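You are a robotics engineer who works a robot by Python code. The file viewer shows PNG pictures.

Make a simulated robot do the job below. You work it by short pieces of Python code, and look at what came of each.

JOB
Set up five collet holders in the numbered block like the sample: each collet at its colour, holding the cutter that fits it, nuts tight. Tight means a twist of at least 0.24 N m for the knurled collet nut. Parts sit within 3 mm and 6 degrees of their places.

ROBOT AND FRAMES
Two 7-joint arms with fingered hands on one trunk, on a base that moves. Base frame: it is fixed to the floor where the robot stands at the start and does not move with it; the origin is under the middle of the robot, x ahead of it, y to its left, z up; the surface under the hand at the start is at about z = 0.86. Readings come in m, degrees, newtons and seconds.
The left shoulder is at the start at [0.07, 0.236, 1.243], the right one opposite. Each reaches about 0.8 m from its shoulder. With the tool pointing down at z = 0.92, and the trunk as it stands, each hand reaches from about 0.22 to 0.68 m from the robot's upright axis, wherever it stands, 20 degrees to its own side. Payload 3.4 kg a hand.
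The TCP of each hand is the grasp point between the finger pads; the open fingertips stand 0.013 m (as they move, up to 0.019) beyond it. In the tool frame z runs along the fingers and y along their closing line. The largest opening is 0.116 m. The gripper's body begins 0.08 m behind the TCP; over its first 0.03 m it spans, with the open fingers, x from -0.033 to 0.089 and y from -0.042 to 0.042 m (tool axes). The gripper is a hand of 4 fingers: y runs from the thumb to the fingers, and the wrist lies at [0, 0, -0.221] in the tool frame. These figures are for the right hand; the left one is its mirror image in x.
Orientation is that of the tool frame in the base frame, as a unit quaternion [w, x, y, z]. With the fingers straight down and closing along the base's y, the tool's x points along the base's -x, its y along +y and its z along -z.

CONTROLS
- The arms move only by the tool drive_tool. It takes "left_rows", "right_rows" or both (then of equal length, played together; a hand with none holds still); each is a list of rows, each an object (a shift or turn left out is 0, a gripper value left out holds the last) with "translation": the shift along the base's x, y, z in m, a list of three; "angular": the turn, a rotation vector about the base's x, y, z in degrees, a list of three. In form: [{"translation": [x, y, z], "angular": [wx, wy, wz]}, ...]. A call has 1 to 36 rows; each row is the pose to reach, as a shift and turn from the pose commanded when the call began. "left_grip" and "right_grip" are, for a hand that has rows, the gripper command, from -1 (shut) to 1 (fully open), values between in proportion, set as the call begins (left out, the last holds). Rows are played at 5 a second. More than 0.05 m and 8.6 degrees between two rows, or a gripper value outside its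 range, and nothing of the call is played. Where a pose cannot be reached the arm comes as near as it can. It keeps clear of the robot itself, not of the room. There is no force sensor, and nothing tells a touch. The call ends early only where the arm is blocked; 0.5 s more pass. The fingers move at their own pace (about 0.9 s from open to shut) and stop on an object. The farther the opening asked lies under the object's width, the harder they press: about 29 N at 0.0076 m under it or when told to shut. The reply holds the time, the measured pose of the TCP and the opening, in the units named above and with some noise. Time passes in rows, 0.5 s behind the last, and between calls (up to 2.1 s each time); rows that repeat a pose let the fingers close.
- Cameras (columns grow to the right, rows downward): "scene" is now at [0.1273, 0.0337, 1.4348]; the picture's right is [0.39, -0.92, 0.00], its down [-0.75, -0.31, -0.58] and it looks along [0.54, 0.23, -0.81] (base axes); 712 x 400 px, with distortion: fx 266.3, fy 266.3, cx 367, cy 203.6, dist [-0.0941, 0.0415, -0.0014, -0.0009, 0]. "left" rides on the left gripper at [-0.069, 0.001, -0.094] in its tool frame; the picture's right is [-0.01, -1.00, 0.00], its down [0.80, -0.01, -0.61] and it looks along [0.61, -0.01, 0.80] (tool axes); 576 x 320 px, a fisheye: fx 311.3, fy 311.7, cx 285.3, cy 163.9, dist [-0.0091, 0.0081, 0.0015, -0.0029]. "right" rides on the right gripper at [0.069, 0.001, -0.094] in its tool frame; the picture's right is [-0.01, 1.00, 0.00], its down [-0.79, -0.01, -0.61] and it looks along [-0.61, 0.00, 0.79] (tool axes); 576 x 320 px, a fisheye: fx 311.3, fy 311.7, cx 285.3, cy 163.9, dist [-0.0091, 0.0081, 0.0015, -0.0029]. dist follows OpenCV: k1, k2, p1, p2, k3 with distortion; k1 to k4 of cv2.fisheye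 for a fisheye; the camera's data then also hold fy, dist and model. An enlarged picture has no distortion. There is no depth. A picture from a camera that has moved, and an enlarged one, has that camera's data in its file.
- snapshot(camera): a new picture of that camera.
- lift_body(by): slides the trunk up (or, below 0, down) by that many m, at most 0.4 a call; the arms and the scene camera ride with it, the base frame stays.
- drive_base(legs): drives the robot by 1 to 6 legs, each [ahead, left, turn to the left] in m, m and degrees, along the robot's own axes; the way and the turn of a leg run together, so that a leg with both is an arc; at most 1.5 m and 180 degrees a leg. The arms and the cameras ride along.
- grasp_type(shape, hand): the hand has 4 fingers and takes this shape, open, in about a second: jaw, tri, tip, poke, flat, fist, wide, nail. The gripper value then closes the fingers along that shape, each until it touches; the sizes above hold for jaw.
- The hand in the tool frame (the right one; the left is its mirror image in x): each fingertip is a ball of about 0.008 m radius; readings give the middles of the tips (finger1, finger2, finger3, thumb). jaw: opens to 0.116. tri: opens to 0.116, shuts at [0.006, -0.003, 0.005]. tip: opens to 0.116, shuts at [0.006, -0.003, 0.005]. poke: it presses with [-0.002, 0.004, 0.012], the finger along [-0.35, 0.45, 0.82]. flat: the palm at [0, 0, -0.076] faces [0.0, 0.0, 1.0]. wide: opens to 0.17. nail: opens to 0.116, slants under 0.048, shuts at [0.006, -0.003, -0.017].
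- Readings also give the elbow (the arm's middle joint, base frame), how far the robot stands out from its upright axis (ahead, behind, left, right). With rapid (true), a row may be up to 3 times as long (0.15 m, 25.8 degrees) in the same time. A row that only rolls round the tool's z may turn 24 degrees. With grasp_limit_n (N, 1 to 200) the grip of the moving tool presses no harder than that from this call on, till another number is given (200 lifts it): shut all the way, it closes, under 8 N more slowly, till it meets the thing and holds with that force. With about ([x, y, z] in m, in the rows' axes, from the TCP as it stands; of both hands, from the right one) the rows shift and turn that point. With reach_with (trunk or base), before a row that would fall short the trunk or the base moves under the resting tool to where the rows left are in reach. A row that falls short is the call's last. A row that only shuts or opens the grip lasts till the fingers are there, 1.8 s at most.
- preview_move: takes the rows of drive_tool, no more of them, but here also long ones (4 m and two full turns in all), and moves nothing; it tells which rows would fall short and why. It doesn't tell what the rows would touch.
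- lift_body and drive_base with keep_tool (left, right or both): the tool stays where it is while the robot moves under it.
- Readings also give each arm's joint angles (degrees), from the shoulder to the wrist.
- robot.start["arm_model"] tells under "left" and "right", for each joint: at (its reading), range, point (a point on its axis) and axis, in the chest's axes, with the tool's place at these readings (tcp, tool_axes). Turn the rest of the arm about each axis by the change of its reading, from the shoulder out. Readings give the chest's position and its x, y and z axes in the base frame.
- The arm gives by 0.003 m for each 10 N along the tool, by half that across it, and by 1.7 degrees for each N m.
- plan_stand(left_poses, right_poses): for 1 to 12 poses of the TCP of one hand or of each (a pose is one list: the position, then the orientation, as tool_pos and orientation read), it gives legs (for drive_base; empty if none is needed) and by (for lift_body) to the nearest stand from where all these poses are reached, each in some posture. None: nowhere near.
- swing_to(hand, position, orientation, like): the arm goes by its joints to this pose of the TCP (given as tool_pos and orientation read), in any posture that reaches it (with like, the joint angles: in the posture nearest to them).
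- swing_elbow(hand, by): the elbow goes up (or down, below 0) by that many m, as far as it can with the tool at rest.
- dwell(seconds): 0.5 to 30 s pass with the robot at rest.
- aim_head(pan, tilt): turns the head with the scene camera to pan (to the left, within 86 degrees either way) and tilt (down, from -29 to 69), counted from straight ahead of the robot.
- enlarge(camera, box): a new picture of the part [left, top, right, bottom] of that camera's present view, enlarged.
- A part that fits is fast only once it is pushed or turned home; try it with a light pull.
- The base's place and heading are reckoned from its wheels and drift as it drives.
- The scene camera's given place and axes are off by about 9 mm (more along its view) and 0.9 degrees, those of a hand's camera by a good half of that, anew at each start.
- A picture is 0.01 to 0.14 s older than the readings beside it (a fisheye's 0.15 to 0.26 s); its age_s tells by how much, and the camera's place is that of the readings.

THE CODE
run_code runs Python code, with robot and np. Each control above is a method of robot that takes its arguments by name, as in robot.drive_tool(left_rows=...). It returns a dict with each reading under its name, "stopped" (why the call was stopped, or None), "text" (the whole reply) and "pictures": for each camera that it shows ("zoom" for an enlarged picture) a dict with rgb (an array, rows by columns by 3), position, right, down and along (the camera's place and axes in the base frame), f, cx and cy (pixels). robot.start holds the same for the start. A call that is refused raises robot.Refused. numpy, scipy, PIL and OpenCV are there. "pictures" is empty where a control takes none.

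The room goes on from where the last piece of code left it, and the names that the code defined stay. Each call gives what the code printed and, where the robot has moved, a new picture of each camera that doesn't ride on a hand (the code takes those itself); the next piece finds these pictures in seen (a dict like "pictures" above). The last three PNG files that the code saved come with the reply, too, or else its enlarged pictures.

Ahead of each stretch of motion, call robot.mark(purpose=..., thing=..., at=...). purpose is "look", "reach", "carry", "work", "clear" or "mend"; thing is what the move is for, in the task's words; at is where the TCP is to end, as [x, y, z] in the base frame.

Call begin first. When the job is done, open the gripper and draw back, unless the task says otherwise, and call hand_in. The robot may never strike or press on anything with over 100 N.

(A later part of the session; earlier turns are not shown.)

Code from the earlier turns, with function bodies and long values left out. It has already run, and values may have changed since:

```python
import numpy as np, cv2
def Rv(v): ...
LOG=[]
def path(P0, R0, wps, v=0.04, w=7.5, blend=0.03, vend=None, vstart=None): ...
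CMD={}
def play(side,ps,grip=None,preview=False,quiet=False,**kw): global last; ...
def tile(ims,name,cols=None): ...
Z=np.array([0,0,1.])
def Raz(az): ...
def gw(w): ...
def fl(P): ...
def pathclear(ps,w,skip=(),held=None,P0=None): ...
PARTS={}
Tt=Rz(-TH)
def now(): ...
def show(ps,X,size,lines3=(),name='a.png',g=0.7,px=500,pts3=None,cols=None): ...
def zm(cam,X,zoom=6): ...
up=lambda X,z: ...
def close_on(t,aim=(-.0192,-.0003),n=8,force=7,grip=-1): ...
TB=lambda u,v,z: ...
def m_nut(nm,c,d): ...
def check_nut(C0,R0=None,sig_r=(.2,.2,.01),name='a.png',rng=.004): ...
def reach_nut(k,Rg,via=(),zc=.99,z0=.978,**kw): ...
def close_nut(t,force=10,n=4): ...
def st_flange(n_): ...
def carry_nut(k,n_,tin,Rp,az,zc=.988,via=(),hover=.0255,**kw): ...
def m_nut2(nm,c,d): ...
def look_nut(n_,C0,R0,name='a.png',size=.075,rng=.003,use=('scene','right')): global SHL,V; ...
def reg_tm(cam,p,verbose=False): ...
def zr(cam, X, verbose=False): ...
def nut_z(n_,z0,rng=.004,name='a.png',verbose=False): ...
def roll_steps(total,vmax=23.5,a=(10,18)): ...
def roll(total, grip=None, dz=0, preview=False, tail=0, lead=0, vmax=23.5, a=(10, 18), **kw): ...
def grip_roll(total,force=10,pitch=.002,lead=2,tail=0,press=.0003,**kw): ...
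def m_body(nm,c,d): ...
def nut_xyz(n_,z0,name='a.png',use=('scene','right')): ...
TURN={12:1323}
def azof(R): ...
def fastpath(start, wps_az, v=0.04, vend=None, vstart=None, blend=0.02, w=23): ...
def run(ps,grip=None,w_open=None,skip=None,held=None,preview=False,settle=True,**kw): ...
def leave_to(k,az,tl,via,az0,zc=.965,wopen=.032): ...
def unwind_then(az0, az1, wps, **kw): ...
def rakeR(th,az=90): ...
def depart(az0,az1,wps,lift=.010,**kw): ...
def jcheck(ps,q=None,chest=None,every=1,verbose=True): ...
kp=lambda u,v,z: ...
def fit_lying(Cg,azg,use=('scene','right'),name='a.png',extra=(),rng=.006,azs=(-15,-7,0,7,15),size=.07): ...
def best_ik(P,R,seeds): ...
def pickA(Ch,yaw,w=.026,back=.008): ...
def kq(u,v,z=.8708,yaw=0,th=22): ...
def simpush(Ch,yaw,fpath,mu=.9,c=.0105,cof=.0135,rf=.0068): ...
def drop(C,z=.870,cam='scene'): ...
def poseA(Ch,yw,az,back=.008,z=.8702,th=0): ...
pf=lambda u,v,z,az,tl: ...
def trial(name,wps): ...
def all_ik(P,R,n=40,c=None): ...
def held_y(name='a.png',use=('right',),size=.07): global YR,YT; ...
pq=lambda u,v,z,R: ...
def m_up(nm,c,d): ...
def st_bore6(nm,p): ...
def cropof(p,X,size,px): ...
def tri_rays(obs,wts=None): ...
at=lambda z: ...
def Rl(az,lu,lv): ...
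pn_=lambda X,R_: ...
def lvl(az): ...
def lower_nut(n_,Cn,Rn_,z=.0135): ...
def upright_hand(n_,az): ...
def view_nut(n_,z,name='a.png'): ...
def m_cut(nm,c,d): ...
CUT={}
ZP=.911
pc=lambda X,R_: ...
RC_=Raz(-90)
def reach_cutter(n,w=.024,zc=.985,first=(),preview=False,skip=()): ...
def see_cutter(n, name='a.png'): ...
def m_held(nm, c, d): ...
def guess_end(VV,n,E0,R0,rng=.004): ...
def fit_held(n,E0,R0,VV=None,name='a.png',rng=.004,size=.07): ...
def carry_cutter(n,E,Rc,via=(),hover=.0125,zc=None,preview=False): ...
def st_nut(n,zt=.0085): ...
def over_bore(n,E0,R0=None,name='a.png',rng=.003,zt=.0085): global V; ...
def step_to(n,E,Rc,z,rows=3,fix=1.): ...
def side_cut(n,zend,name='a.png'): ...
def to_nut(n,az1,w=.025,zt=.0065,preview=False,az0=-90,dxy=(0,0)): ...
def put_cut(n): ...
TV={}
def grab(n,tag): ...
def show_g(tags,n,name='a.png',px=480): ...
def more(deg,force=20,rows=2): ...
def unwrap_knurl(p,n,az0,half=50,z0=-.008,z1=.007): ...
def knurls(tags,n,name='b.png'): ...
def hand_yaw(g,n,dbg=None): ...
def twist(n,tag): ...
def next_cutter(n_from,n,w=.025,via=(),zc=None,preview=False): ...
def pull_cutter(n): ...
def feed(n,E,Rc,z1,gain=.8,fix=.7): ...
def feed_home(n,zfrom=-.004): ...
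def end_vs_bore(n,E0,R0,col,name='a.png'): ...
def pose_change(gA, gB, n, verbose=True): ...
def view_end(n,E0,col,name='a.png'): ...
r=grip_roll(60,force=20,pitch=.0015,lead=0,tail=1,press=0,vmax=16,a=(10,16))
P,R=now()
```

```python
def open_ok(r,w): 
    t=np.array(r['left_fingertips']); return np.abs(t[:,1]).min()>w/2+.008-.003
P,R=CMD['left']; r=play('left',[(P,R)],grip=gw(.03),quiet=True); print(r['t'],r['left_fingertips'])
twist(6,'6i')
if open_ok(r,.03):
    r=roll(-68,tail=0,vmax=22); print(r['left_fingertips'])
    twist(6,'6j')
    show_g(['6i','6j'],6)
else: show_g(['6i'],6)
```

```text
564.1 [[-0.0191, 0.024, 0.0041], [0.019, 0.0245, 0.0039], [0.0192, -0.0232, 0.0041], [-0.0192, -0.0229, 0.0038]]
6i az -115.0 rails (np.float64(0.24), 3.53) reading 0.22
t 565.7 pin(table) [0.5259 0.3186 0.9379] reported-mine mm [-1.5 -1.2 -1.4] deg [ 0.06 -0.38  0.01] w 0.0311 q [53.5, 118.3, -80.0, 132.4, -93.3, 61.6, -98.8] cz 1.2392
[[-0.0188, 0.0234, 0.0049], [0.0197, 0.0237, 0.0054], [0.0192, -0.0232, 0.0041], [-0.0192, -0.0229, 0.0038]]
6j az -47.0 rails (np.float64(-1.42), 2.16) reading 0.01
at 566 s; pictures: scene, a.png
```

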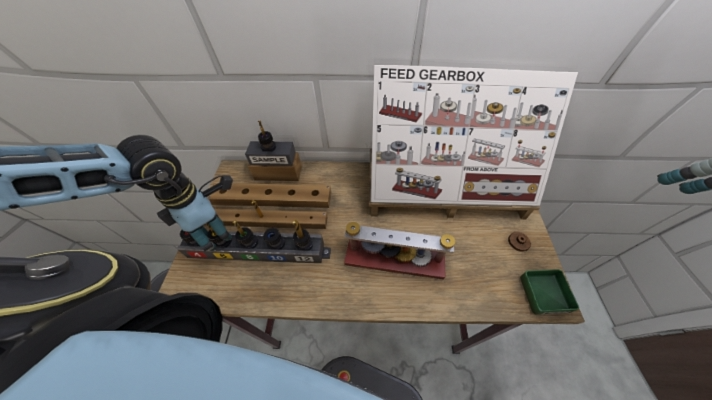

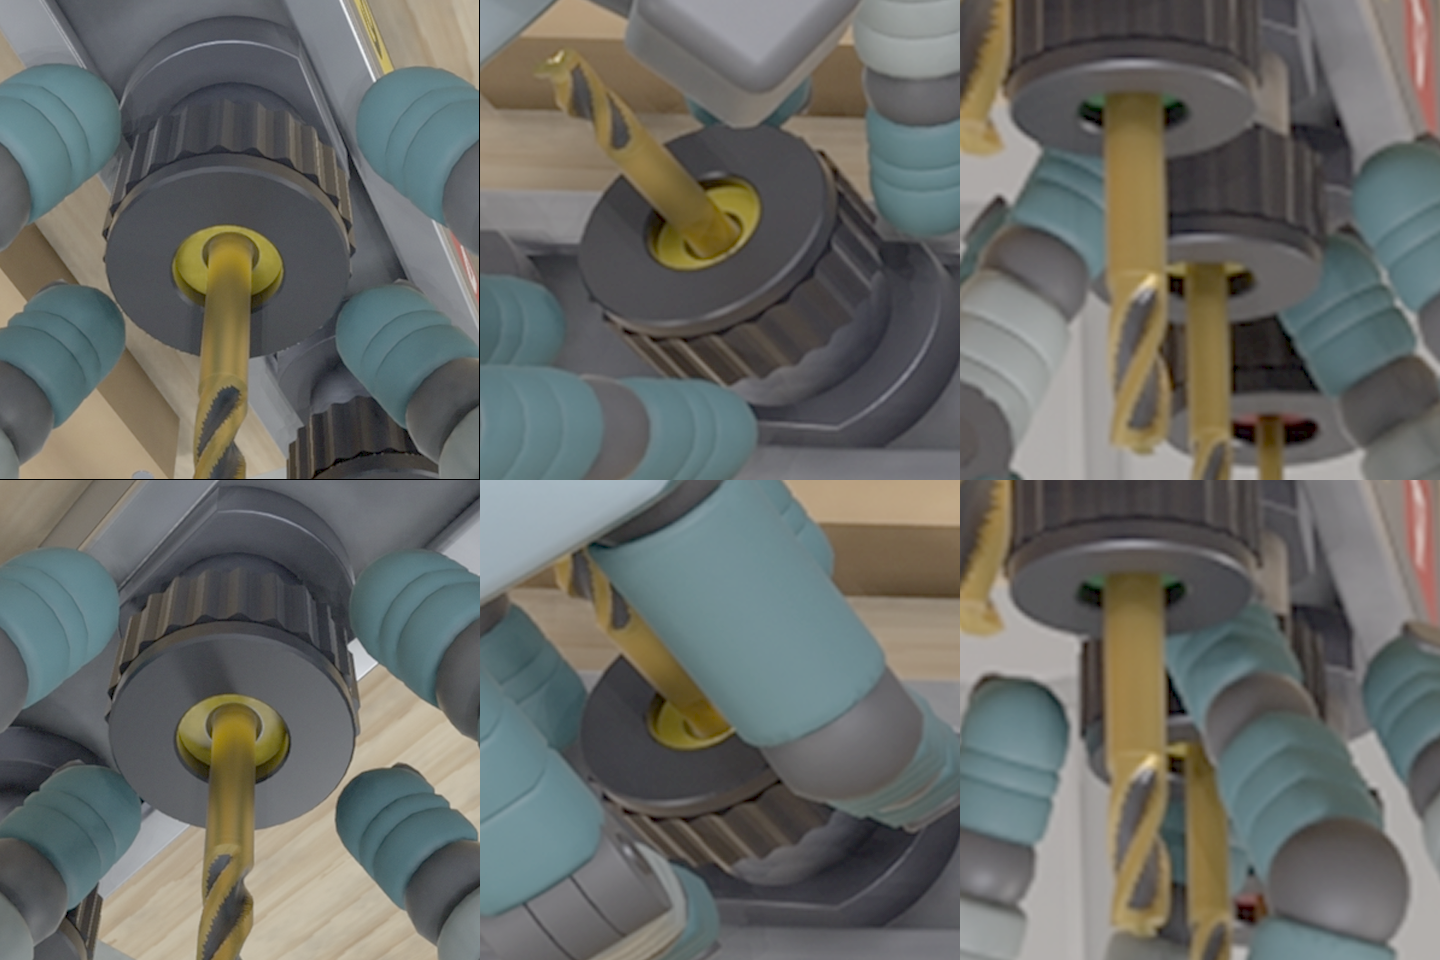

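```python
r=grip_roll(4,force=20,pitch=.0015,lead=3,tail=1,press=0,vmax=8,a=(8,8)); print(r['left_fingertips']); TURN[6]+=4
twist(6,'6k')
r=grip_roll(64,force=20,pitch=.0015,lead=0,tail=1,press=0,vmax=16,a=(10,16)); print(r['left_fingertips']); TURN[6]+=64
twist(6,'6l')
knurls(['6k','6l'],6); show_g(['6k','6l'],6)
```

```text
t 567.8 pin(table) [0.5249 0.3178 0.9379] reported-mine mm [-0.4 -0.1 -2.8] deg [ 0.02 -0.33  0.24] w 0.0148 q [53.3, 118.3, -79.9, 132.3, -93.2, 61.5, -102.7] cz 1.2405
[[-0.0188, 0.0149, 0.004], [0.0188, 0.0042, 0.0013], [0.0192, -0.0027, 0.0014], [-0.0198, -0.0157, 0.0027]]
6k az -51.0 rails (np.float64(0.08), 1.78) reading 0.24
t 569.5 pin(table) [0.5052 0.315  0.9376] reported-mine mm [ 2.1  1.7 -1.5] deg [-0.33 -0.4   0.7 ] w 0.0144 q [51.9, 118.5, -78.9, 131.8, -92.1, 60.5, -167.1] cz 1.2394
[[-0.0186, 0.0154, 0.0047], [0.0192, 0.003, 0.0003], [0.0192, -0.0027, 0.0014], [-0.0196, -0.0138, 0.0031]]
6l az -115.0 rails (np.float64(0.58), 3.38) reading 0.68
at 570 s; pictures: scene, b.png, a.png
```

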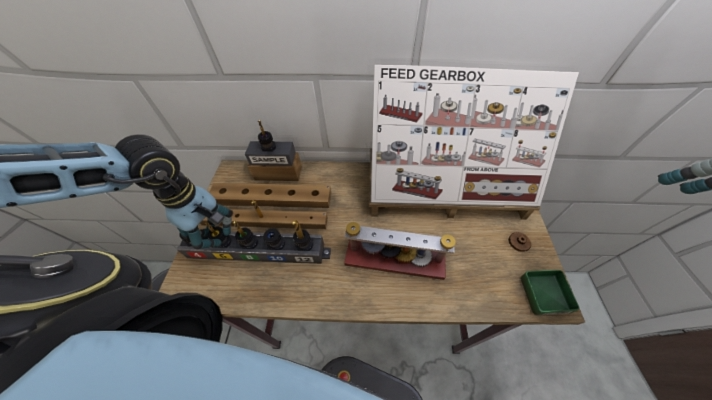

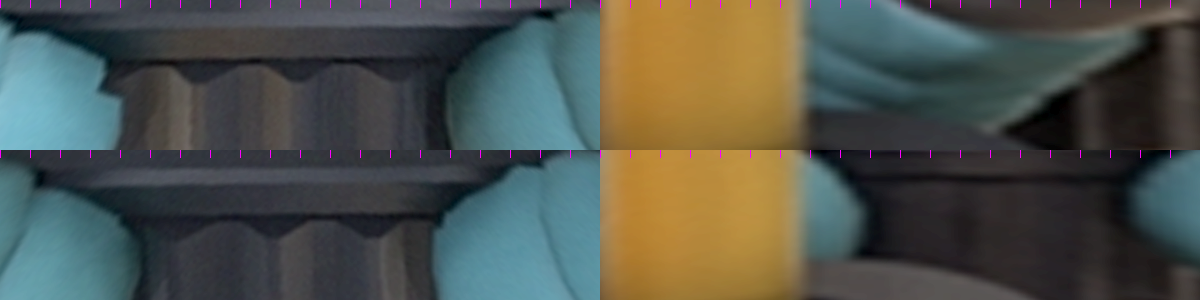

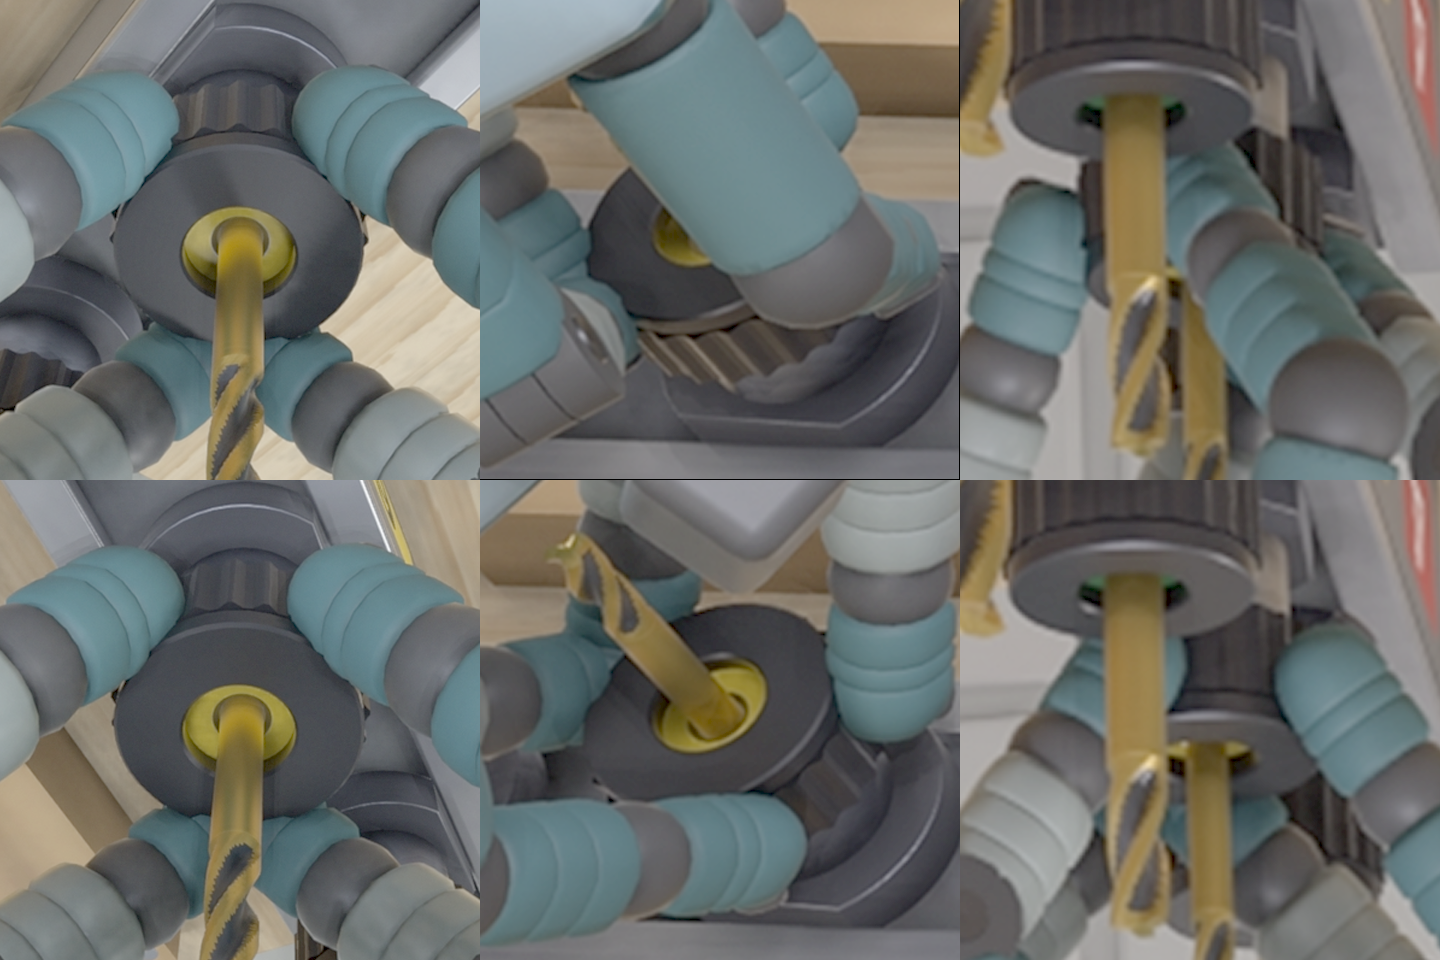

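```python
P,R=CMD['left']; r=play('left',[(P,R)],grip=gw(.03),quiet=True); print(r['t'],r['left_fingertips'])
twist(6,'6m'); print(pose_change(TV['6l'],TV['6m'],6)[0], pose_change(TV['6h'],TV['6i'],6)[0])
assert open_ok(r,.03)
r=roll(-66,tail=0,vmax=22)
r=grip_roll(3,force=20,pitch=.0015,lead=3,tail=1,press=0,vmax=8,a=(8,8)); print(r['left_fingertips']); TURN[6]+=3
twist(6,'6n')
r=grip_roll(30,force=20,pitch=.0015,lead=0,tail=1,press=0,vmax=12,a=(10,12)); print(r['left_fingertips']); TURN[6]+=30
twist(6,'6o')
knurls(['6l','6m','6n','6o'],6); show_g(['6n','6o'],6)
```

```text
571.2 [[-0.0187, 0.0233, 0.0059], [0.0188, 0.0242, 0.005], [0.0196, -0.0227, 0.0052], [-0.0194, -0.0235, 0.0054]]
6m az -115.0 rails (np.float64(0.3), 3.31) reading 0.29
[(-0.2, 0.91, 220588)] [(-0.17, 0.92, 217355)]
t 572.8 pin(table) [0.5254 0.3182 0.9376] reported-mine mm [ 0.1 -1.4 -0.9] deg [-0.04 -0.25  0.18] w 0.0299 q [53.1, 118.2, -79.4, 132.1, -92.7, 61.8, -100.8] cz 1.2385
t 574.9 pin(table) [0.5247 0.3176 0.9376] reported-mine mm [ 0.2 -2.5 -1.6] deg [-0.16 -0.19  0.3 ] w 0.0115 q [52.9, 118.3, -79.4, 132.3, -92.8, 61.4, -103.8] cz 1.2385
[[-0.0184, 0.0153, 0.0044], [0.0193, 0.0079, 0.0033], [0.0185, -0.0069, 0.0021], [-0.0199, -0.0126, 0.0039]]
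6n az -52.0 rails (np.float64(0.06), 1.88) reading 0.3
t 576.5 pin(table) [0.5158 0.3136 0.9375] reported-mine mm [-0.2  1.2 -2.6] deg [-0.21 -0.28  0.59] w 0.0103 q [53.8, 117.9, -80.6, 131.8, -93.2, 61.4, -133.6] cz 1.2414
[[-0.0188, 0.0157, 0.0054], [0.0195, 0.0054, 0.0019], [0.0185, -0.0069, 0.0021], [-0.0205, -0.0107, 0.0031]]
6o az -82.0 rails (np.float64(0.72), 2.24) reading 0.59
at 577 s; pictures: scene, b.png, a.png
```

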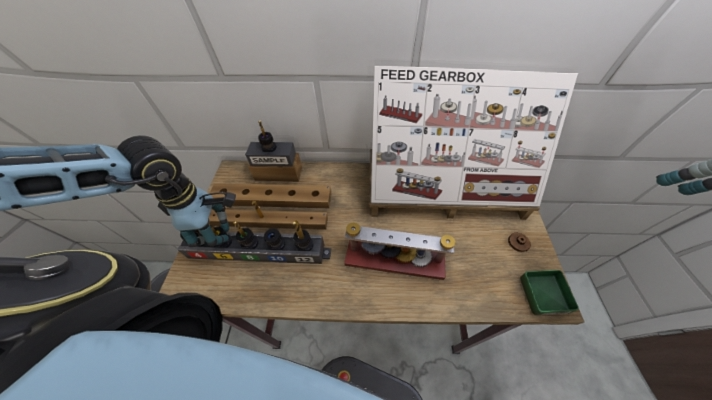

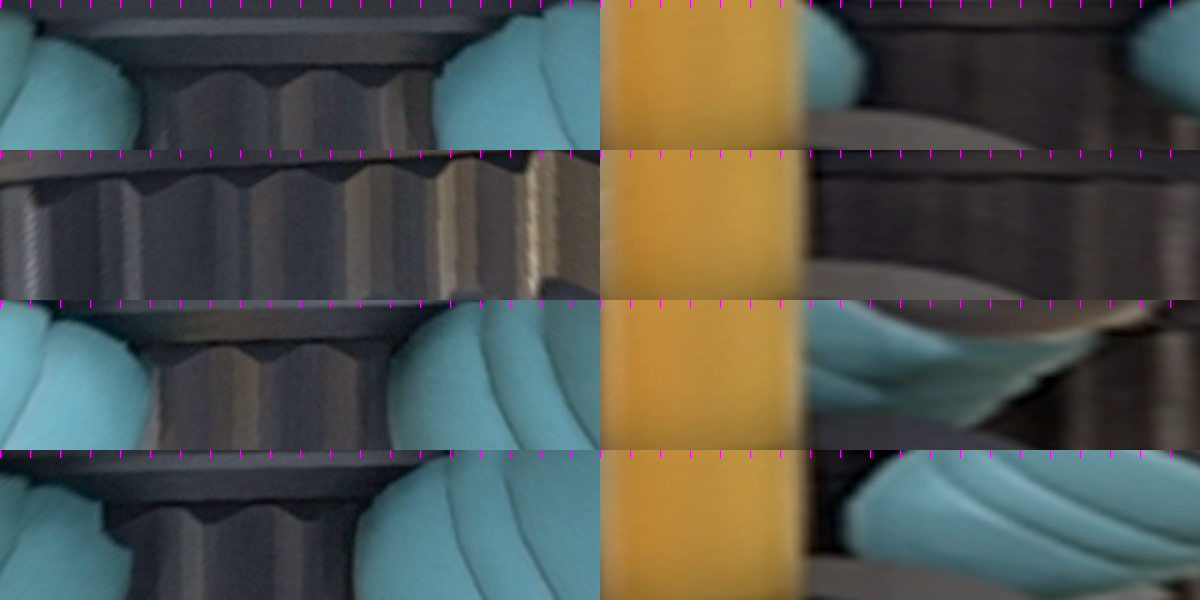

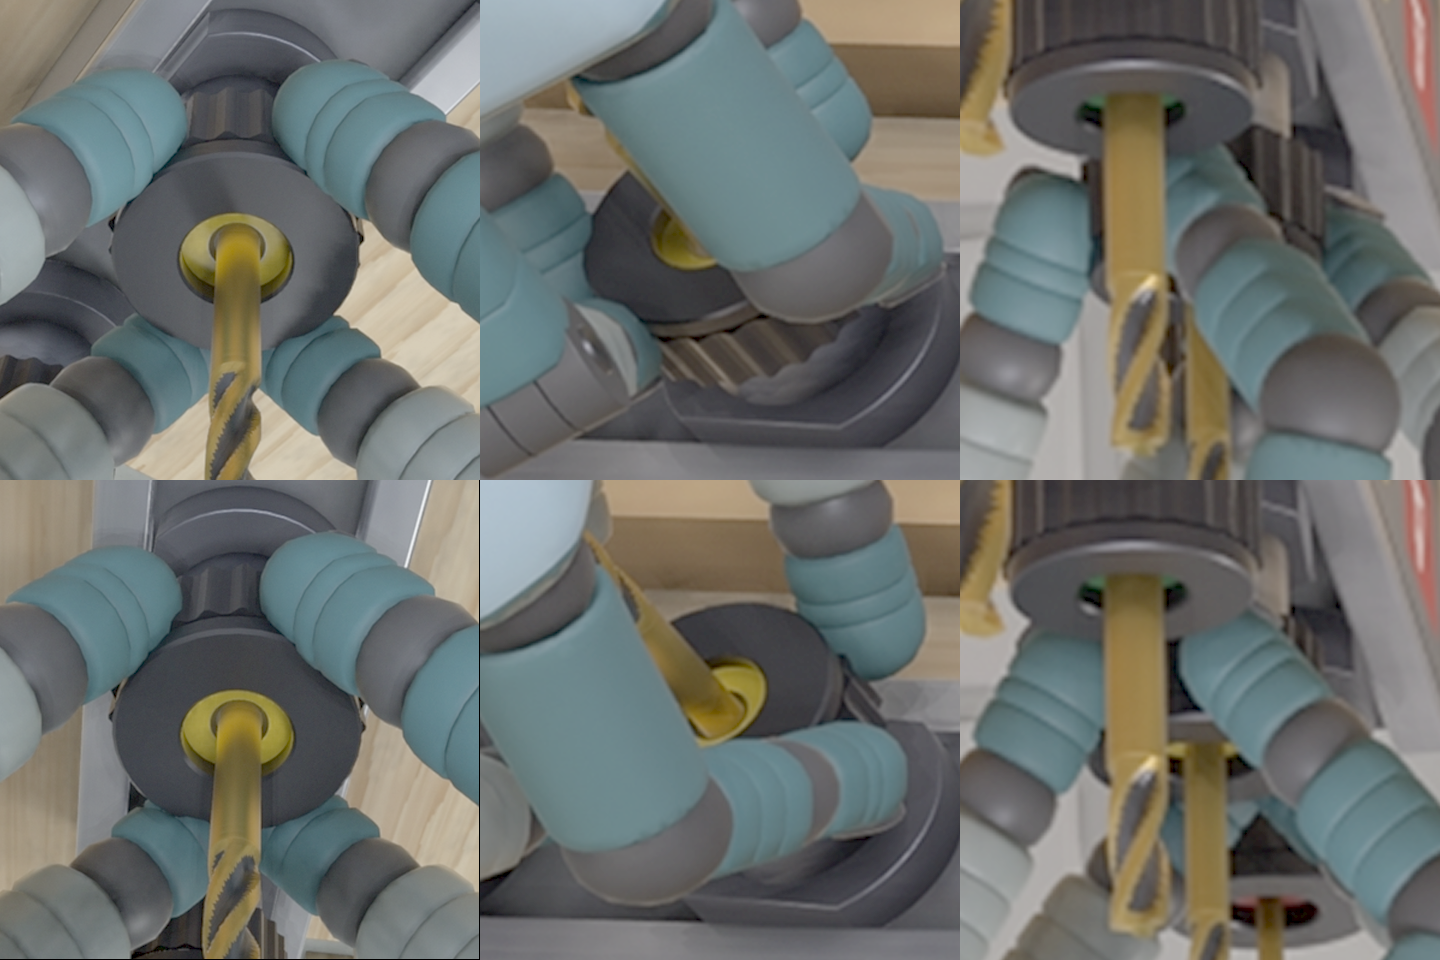

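```python
r=more(16); TURN[6]+=16
twist(6,'6p')
knurls(['6n','6o','6p'],6); show_g(['6o','6p'],6)
```

```text
t 577.6 pin(table) [0.5105 0.3135 0.9374] reported-mine mm [-0.8  0.9 -2.3] deg [ 0.12 -0.26  0.95] w 0.0093 q [52.7, 117.9, -80.0, 131.8, -93.5, 61.0, -148.9] cz 1.2413
[[-0.0188, 0.0157, 0.0054], [0.0187, 0.0026, 0.0014], [0.0185, -0.0069, 0.0021], [-0.0226, -0.007, 0.002]]
6p az -98.0 rails (np.float64(1.58), 3.09) reading 0.95
at 578 s; pictures: scene, b.png, a.png
```

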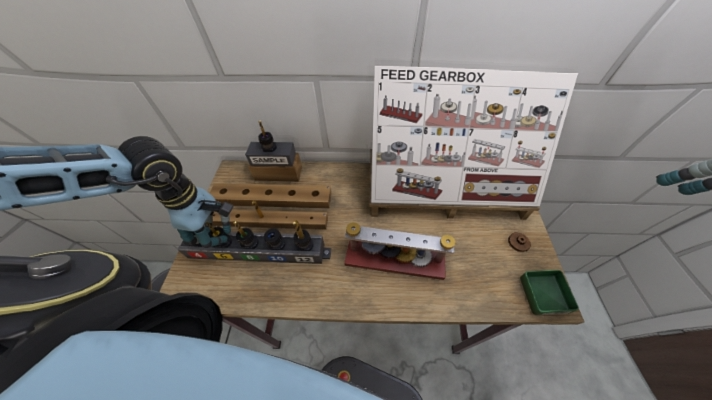

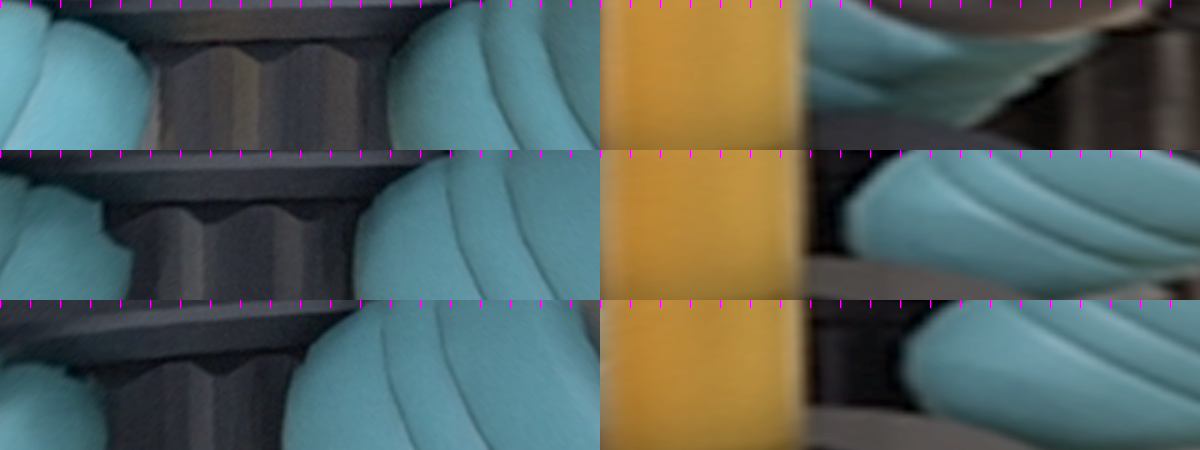

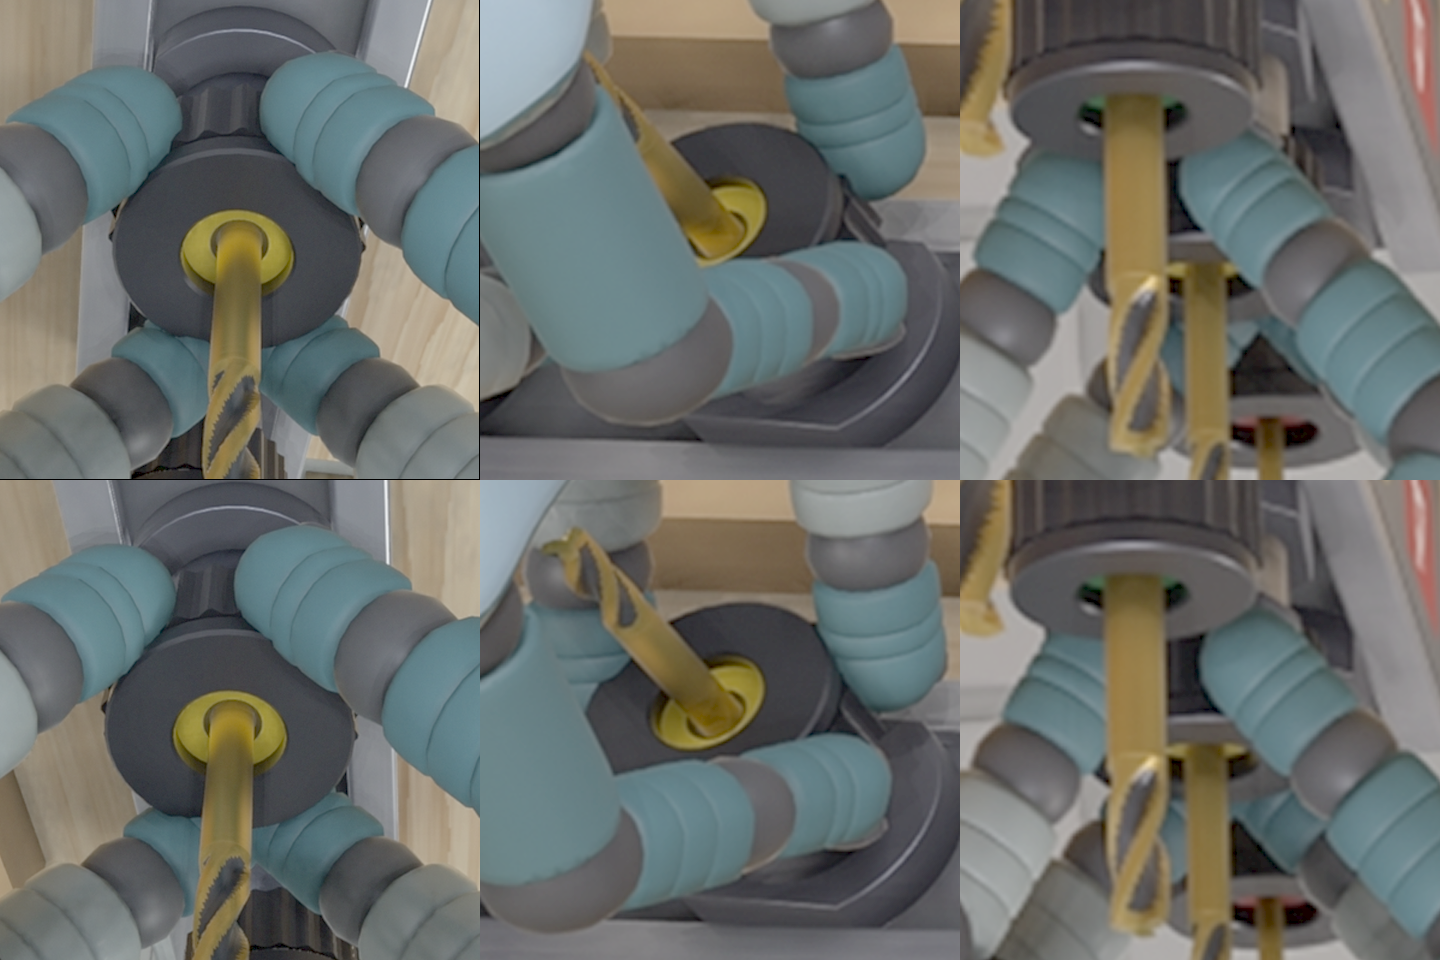

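```python
P,R=CMD['left']; r=play('left',[(P,R)],grip=gw(.03),quiet=True); print(r['t'],r['left_fingertips'])
twist(6,'6q'); print(pose_change(TV['6p'],TV['6q'],6)[0])
knurls(['6p','6q'],6); show_g(['6p','6q'],6)
next_cutter(6,10,w=.026,preview=True)
```

```text
579.1 [[-0.0191, 0.0237, 0.0056], [0.0187, 0.0238, 0.0047], [0.0189, -0.0234, 0.0056], [-0.0188, -0.0231, 0.0053]]
6q az -98.0 rails (np.float64(0.16), 2.27) reading 0.2
[(-1.46, 0.93, 200769)]
13 [('c10', 7.6), ('N8', 9.2), ('c6', 12.1), ('Hhole8', 16.5)]
margins [113.  24.  68.  11.  68.  32.  21.] err [0. 0.] q end [  49.   95.  -70.  114.  -96.   70. -137.]
at 579 s; pictures: scene, b.png, a.png
```

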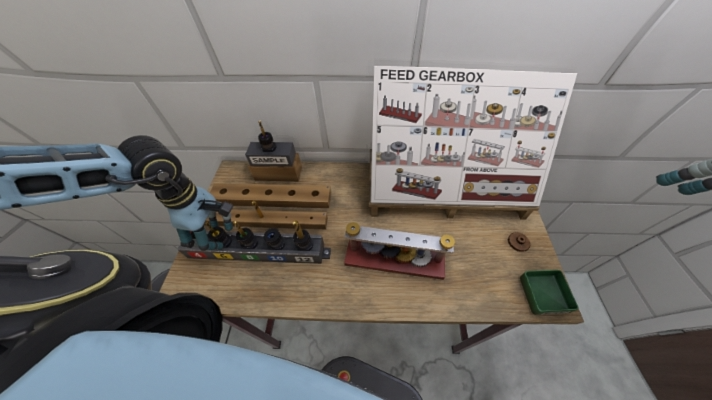

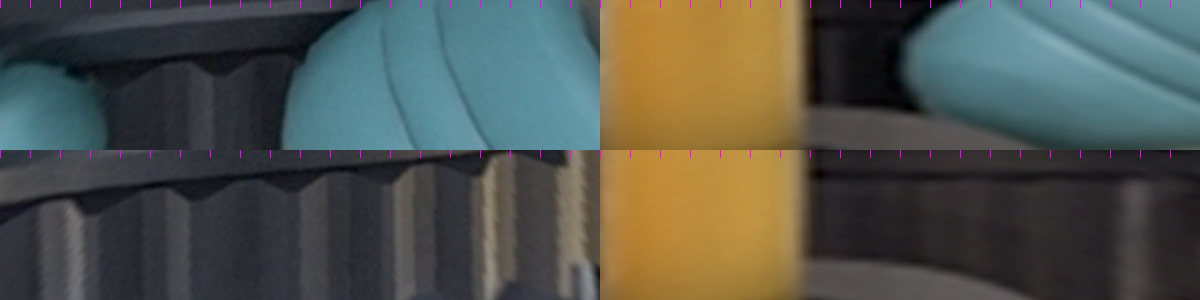

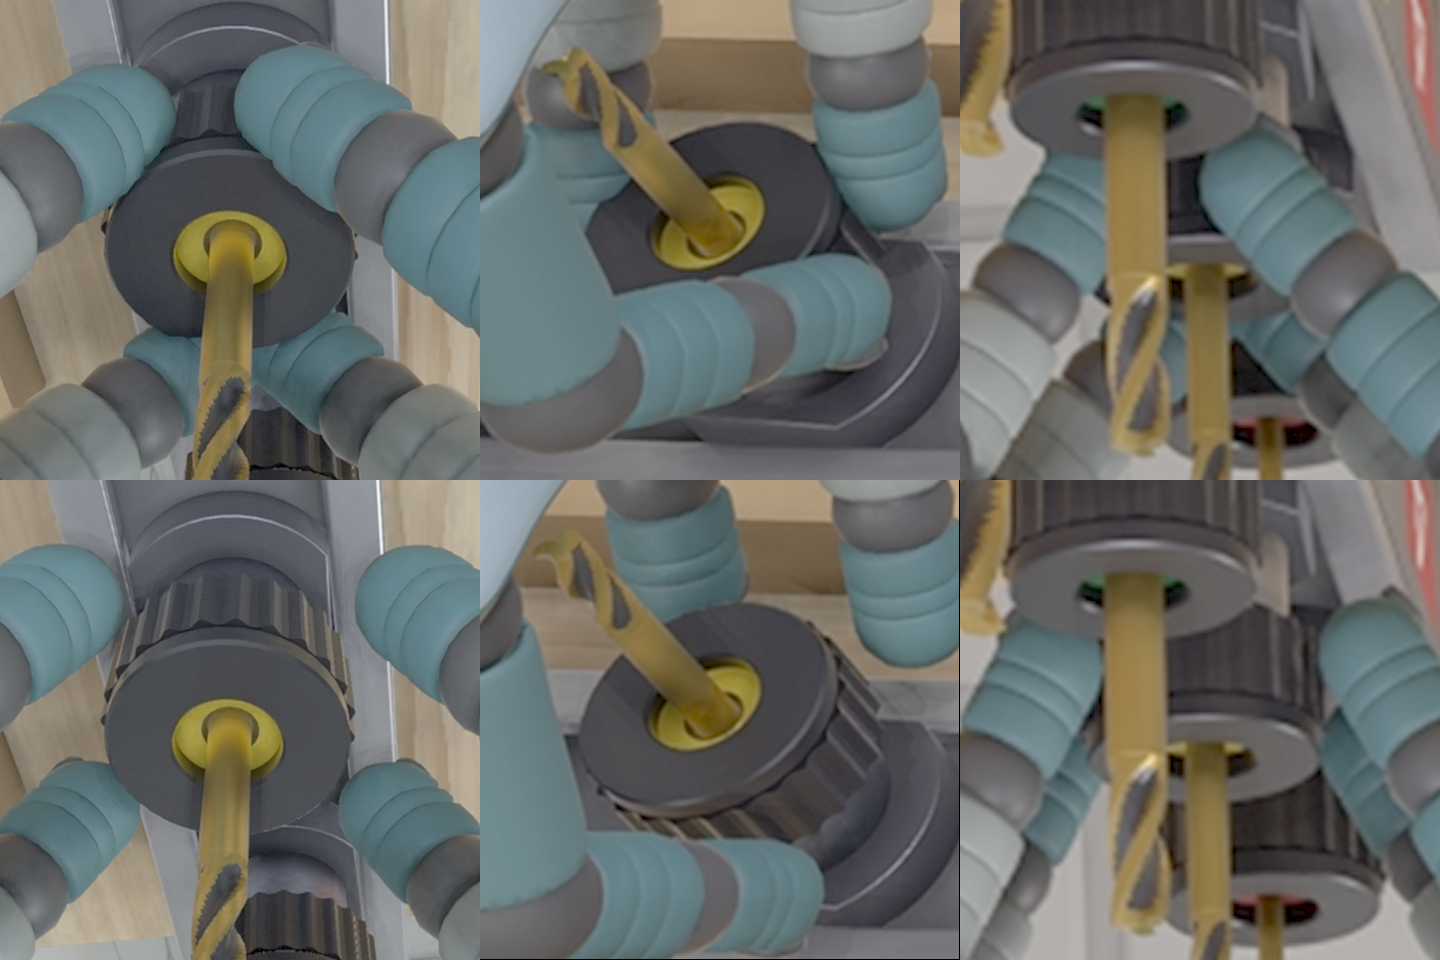

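```python
P,R=now(); G=up(CUT[10],ZP); zc=PARTS['c6'][0][0][2]+.026
wps=[(up(P,P[2]+.012),R),(up(P,zc),RC_),pc(up(G,zc-.005),RC_),pc(G,RC_)]
ps=path(P,R,wps,v=.034,w=7.8,blend=.014,vstart=.006,vend=.004)
c=pathclear(ps,.026,['table','N6','K6','Hhole6'],P0=(P,R)); print(len(ps),c); o=jcheck(ps)
assert c[0][1]>.5 and o[:,7:].max()<.5
robot.mark(purpose='reach',thing='10 mm cutter',at=fl(wps[-1][0]))
r=run(ps,grip=gw(.026)); print(r['left_fingertips'])
t=see_cutter(10)
```

```text
11 [('c10', 7.6), ('N8', 9.2), ('c6', 12.1), ('Hhole8', 16.5)]
margins [113.  24.  69.  11.  68.  32.  21.] err [0. 0.] q end [  49.   95.  -70.  114.  -96.   70. -137.]
t 582.0 pin(table) [0.5992 0.2679 0.911 ] reported-mine mm [-0.9 -1.3 -1.9] deg [-0.08 -0.29  0.15] w 0.0265 q [45.5, 95.6, -67.0, 115.4, -96.0, 68.6, -136.4] cz 1.2401
[[-0.0196, 0.0215, 0.0047], [0.0191, 0.0211, 0.0056], [0.0196, -0.021, 0.0054], [-0.0188, -0.021, 0.004]]
seen-map [ 1.33 -1.26  0.  ] in tool [-20.66   1.63   5.  ]
at 582 s; pictures: scene, a.png
```

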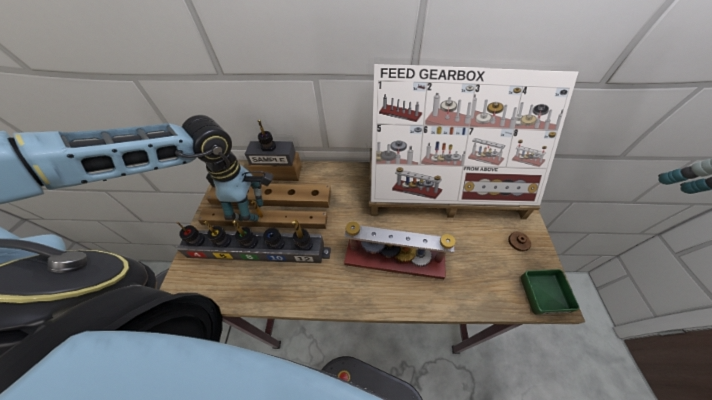

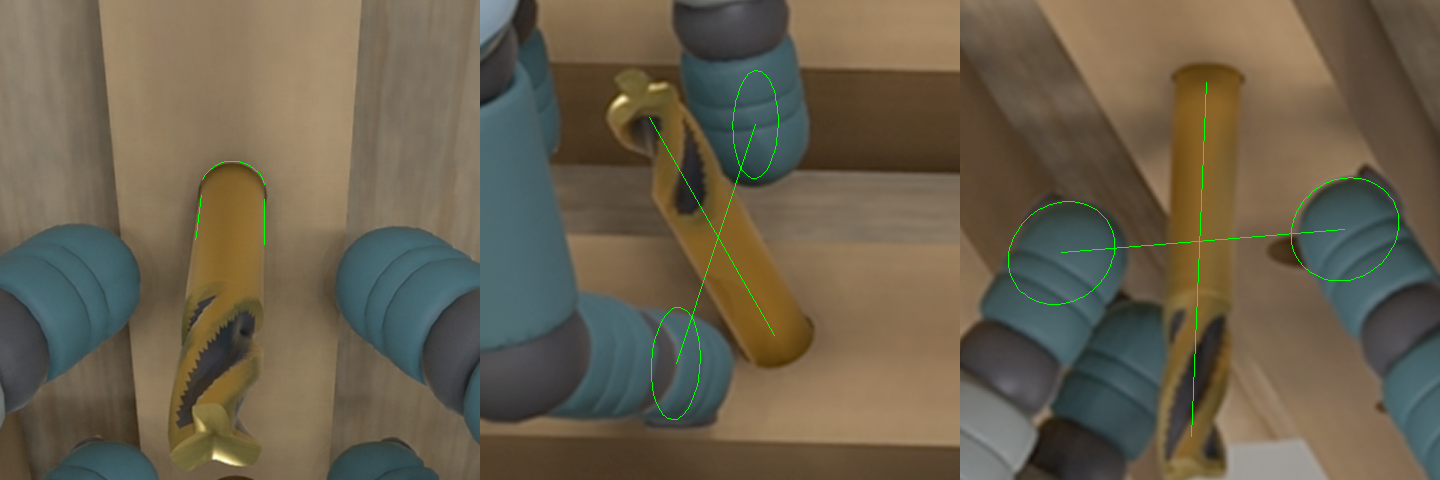

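```python
r=close_on((-.0203,.0015),aim=(-.0192,.0007),n=8,force=7); print(r['left_fingertips'])
G=up(CUT[10],ZP)
tile(show([zm('left',G,2.6),zr('scene',G),zr('right',G)],G,.07,[],None,px=480),'a.png')
```

```text
closed t 583.7 near gap 5.9 far gap -4.4 mid [-0.0192 -0.0009  0.0048]
[[-0.0192, 0.0101, 0.0048], [0.0188, 0.0057, 0.004], [0.0195, -0.0059, 0.0043], [-0.0193, -0.0118, 0.0048]]
at 584 s; pictures: scene, a.png
```

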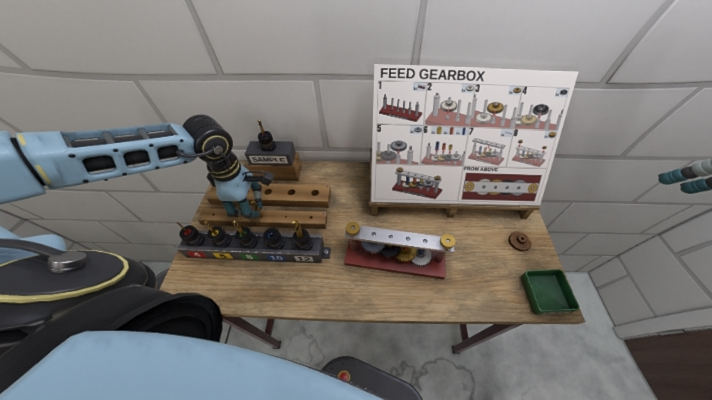

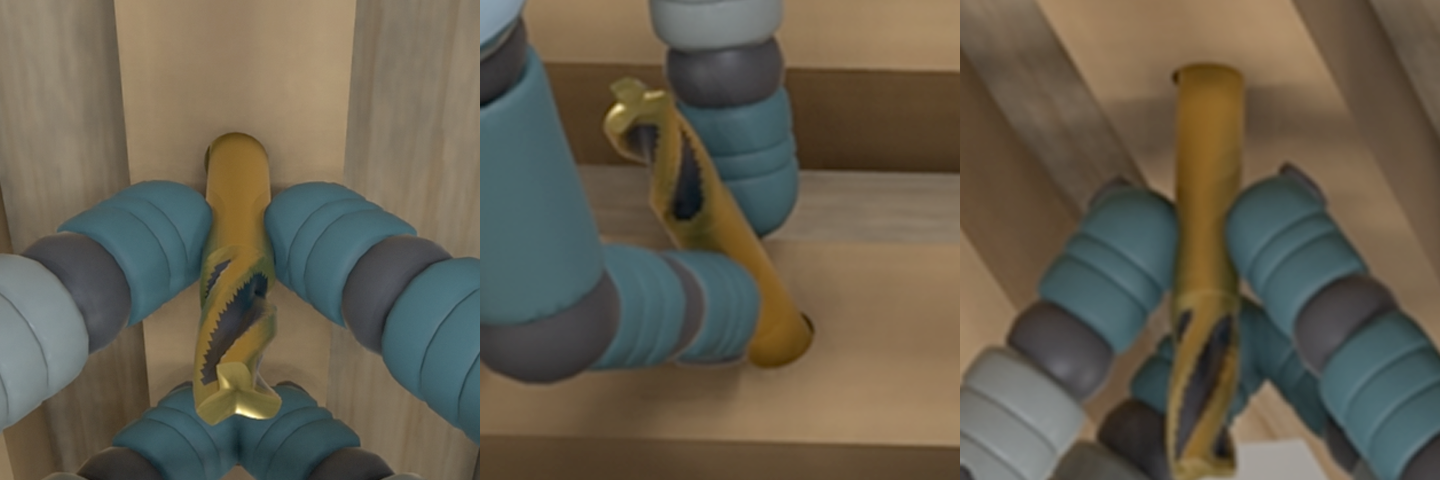

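```python
E,Rc=pull_cutter(10)
print(np.round(Tt@E,4),np.round(np.degrees((Tt@Rc[:,2])[:2]),2))
```

```text
t 586.3 pin(table) [0.6    0.2668 1.009 ] reported-mine mm [-1.8 -1.6 -1.7] deg [ 0.12 -0.35  0.11] w 0.0034 q [52.0, 100.6, -56.5, 119.2, -86.5, 82.8, -137.9] cz 1.2401
[[-0.0192, 0.0101, 0.0048], [0.0188, 0.0057, 0.004], [0.0195, -0.0059, 0.0043], [-0.0193, -0.0118, 0.0048]]
coarse [-1.1  1.5 -2. ] [0.23, 0.23]
fit [('s0', '24/24'), ('s1', '18/24'), ('s2', '9/14'), ('r0', '24/24'), ('r1', '24/24'), ('r2', '14/14')] {}
end (table) [0.5985 0.267  0.9613] lean [-0.59 -0.04] in tool [-18.59  -1.28  52.66]
[0.5985 0.267  0.9613] [-0.59 -0.04]
at 586 s; pictures: scene, a.png
```

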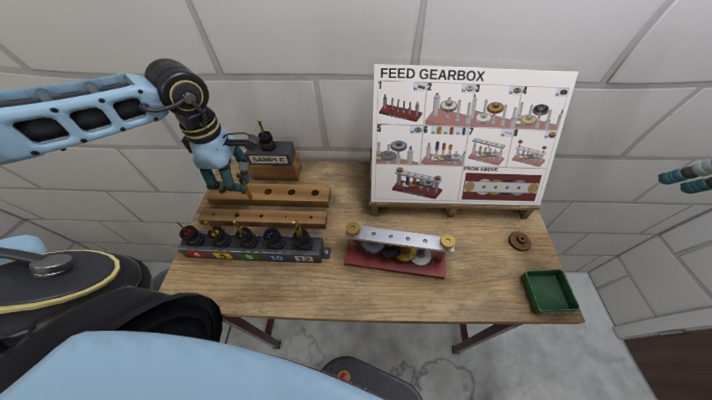

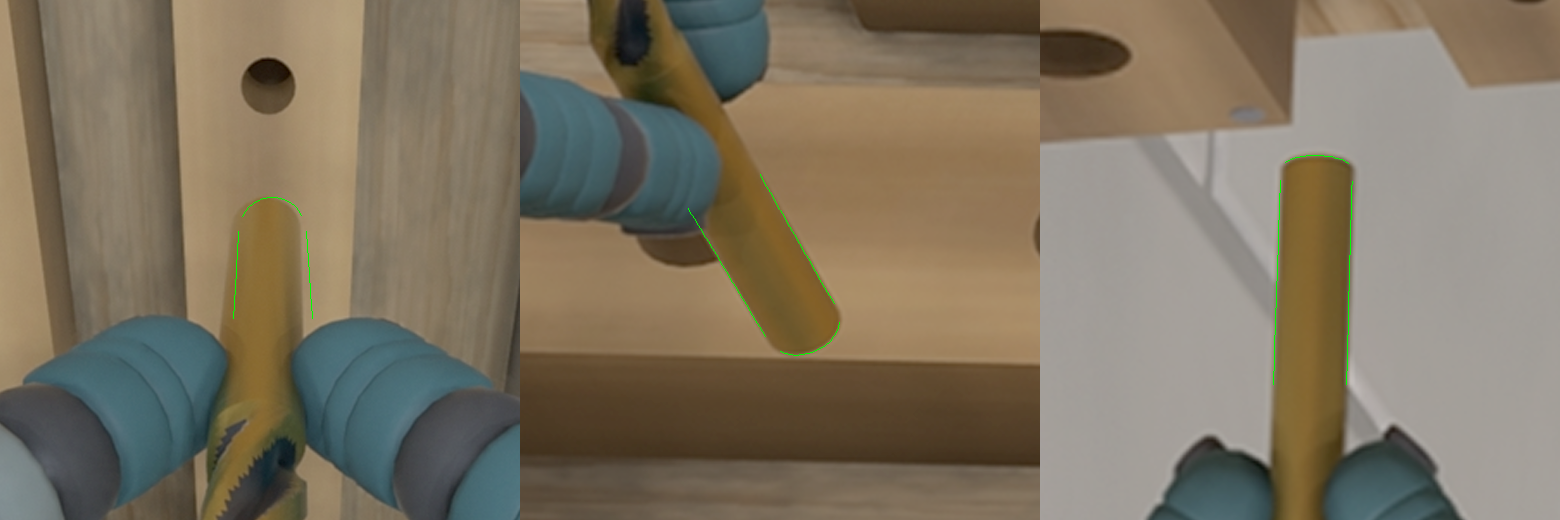

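```python
E0=carry_cutter(10,E,Rc,via=[TB(.555,.213,.965)])
E,Rc=over_bore(10,E0)
```

```text
8 [('N10', 3.8), ('K10', 8.2), ('Hhole10', 12.4), ('c8', 17.1)]
margins [117.  44.  89.   5.  75.  30.  35.] err [0. 0.] q end [  51.  103.  -58.  139.  -89.   80. -120.]
t 588.4 pin(table) [0.5149 0.203  0.9974] reported-mine mm [-1.1 -0.8 -0.9] deg [-0.1  -0.02  0.15] w 0.0034 q [56.7, 102.7, -63.3, 139.8, -89.5, 80.7, -119.6] cz 1.2416
[[-0.0192, 0.0101, 0.0048], [0.0188, 0.0057, 0.004], [0.0195, -0.0059, 0.0043], [-0.0193, -0.0118, 0.0048]]
coarse [-0.9 -1.2  2.4] [0.38, 0.38]
static cams: end-H [-1.29 -0.98 14.6 ] lean [1.68 0.45]
fit l0:0/24 l1:24/24 l2:14/14 ls0:7/14 ls1:8/14 ls2:20/20 ls3:3/12 ls4:6/12 s0:24/24 s1:2/24 s2:13/14 ss0:14/14 ss1:14/14 ss2:17/20 ss3:8/12 ss4:7/12 r0:18/24 r1:10/24 r2:14/14 rs0:6/14 rs1:14/14 rs2:9/20 | shifts [[-1.67, 0.08, -0.36], [0.17, -0.29, -0.03], [-0.02, -0.13, -0.43]] {}
all cams:    end-H [-0.93 -1.04 14.22] lean [ 0.82 -0.42]
at 588 s; pictures: scene, a.png
```

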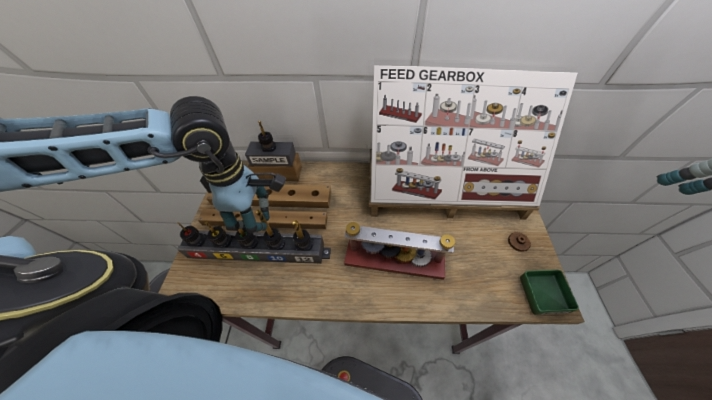

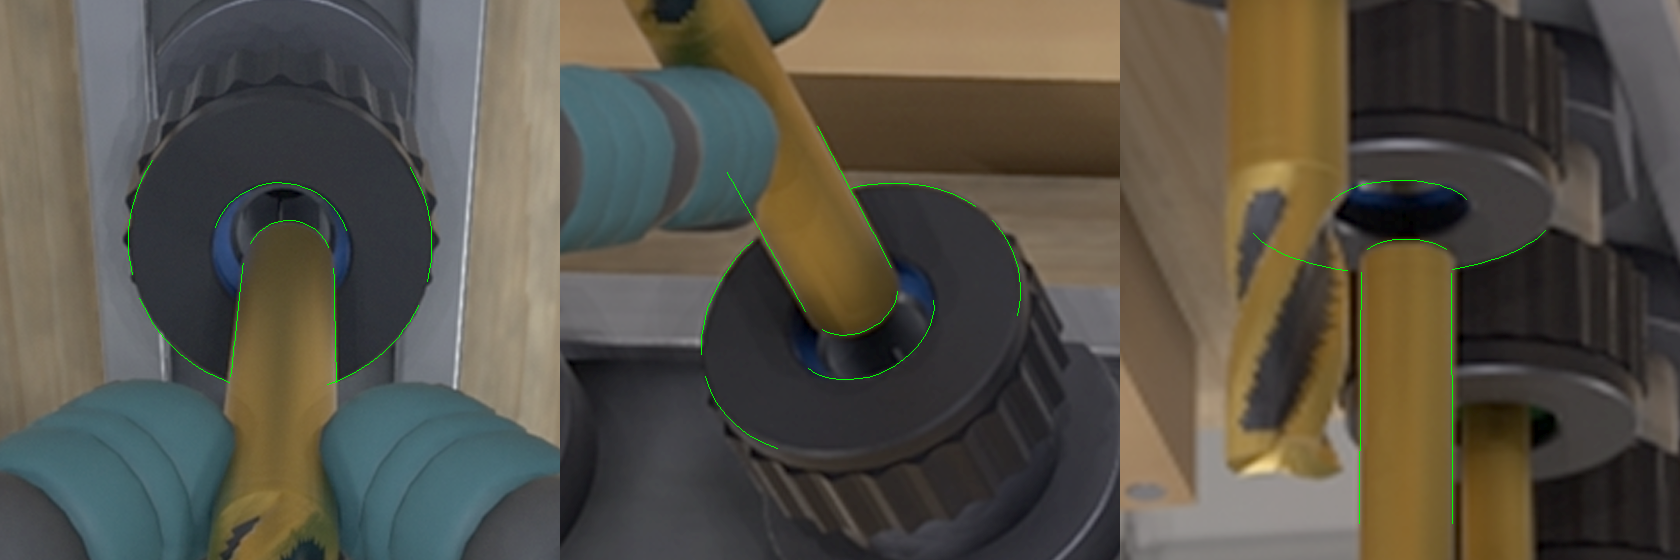

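```python
robot.mark(purpose='carry',thing='10 mm cutter',at=fl(now()[0]-Z*.005))
E1,R1=step_to(10,E,Rc,.0095,fix=.6)
E,Rc=over_bore(10,E1,R1,rng=.0015)
view_end(10,E,'blue','b.png')
```

```text
t 589.3 pin(table) [0.5154 0.2043 0.9927] reported-mine mm [-1.7 -0.5 -1.5] deg [-0.42  0.02  0.09] w 0.0034 q [56.2, 103.6, -64.1, 140.1, -90.4, 78.8, -120.0] cz 1.2416
coarse [-0.4 -0.3  0.7] [0.38, 0.38]
static cams: end-H [-0.33 -0.14  9.69] lean [0.94 1.09]
fit l0:7/24 l1:24/24 l2:14/14 ls0:14/14 ls1:9/14 ls2:13/20 ls3:10/12 ls4:7/12 s0:24/24 s1:6/24 s2:14/14 ss0:14/14 ss1:12/14 ss2:12/20 ss3:9/12 ss4:6/12 r0:21/24 r1:24/24 r2:14/14 rs0:5/14 rs1:14/14 rs2:10/20 | shifts [[-1.76, 0.37, -1.66], [0.19, -0.28, 0.04], [0.06, -0.12, -0.32]] {}
all cams:    end-H [-0.06 -0.11  9.4 ] lean [ 0.33 -0.04]
at 589 s; pictures: scene, a.png, b.png
```

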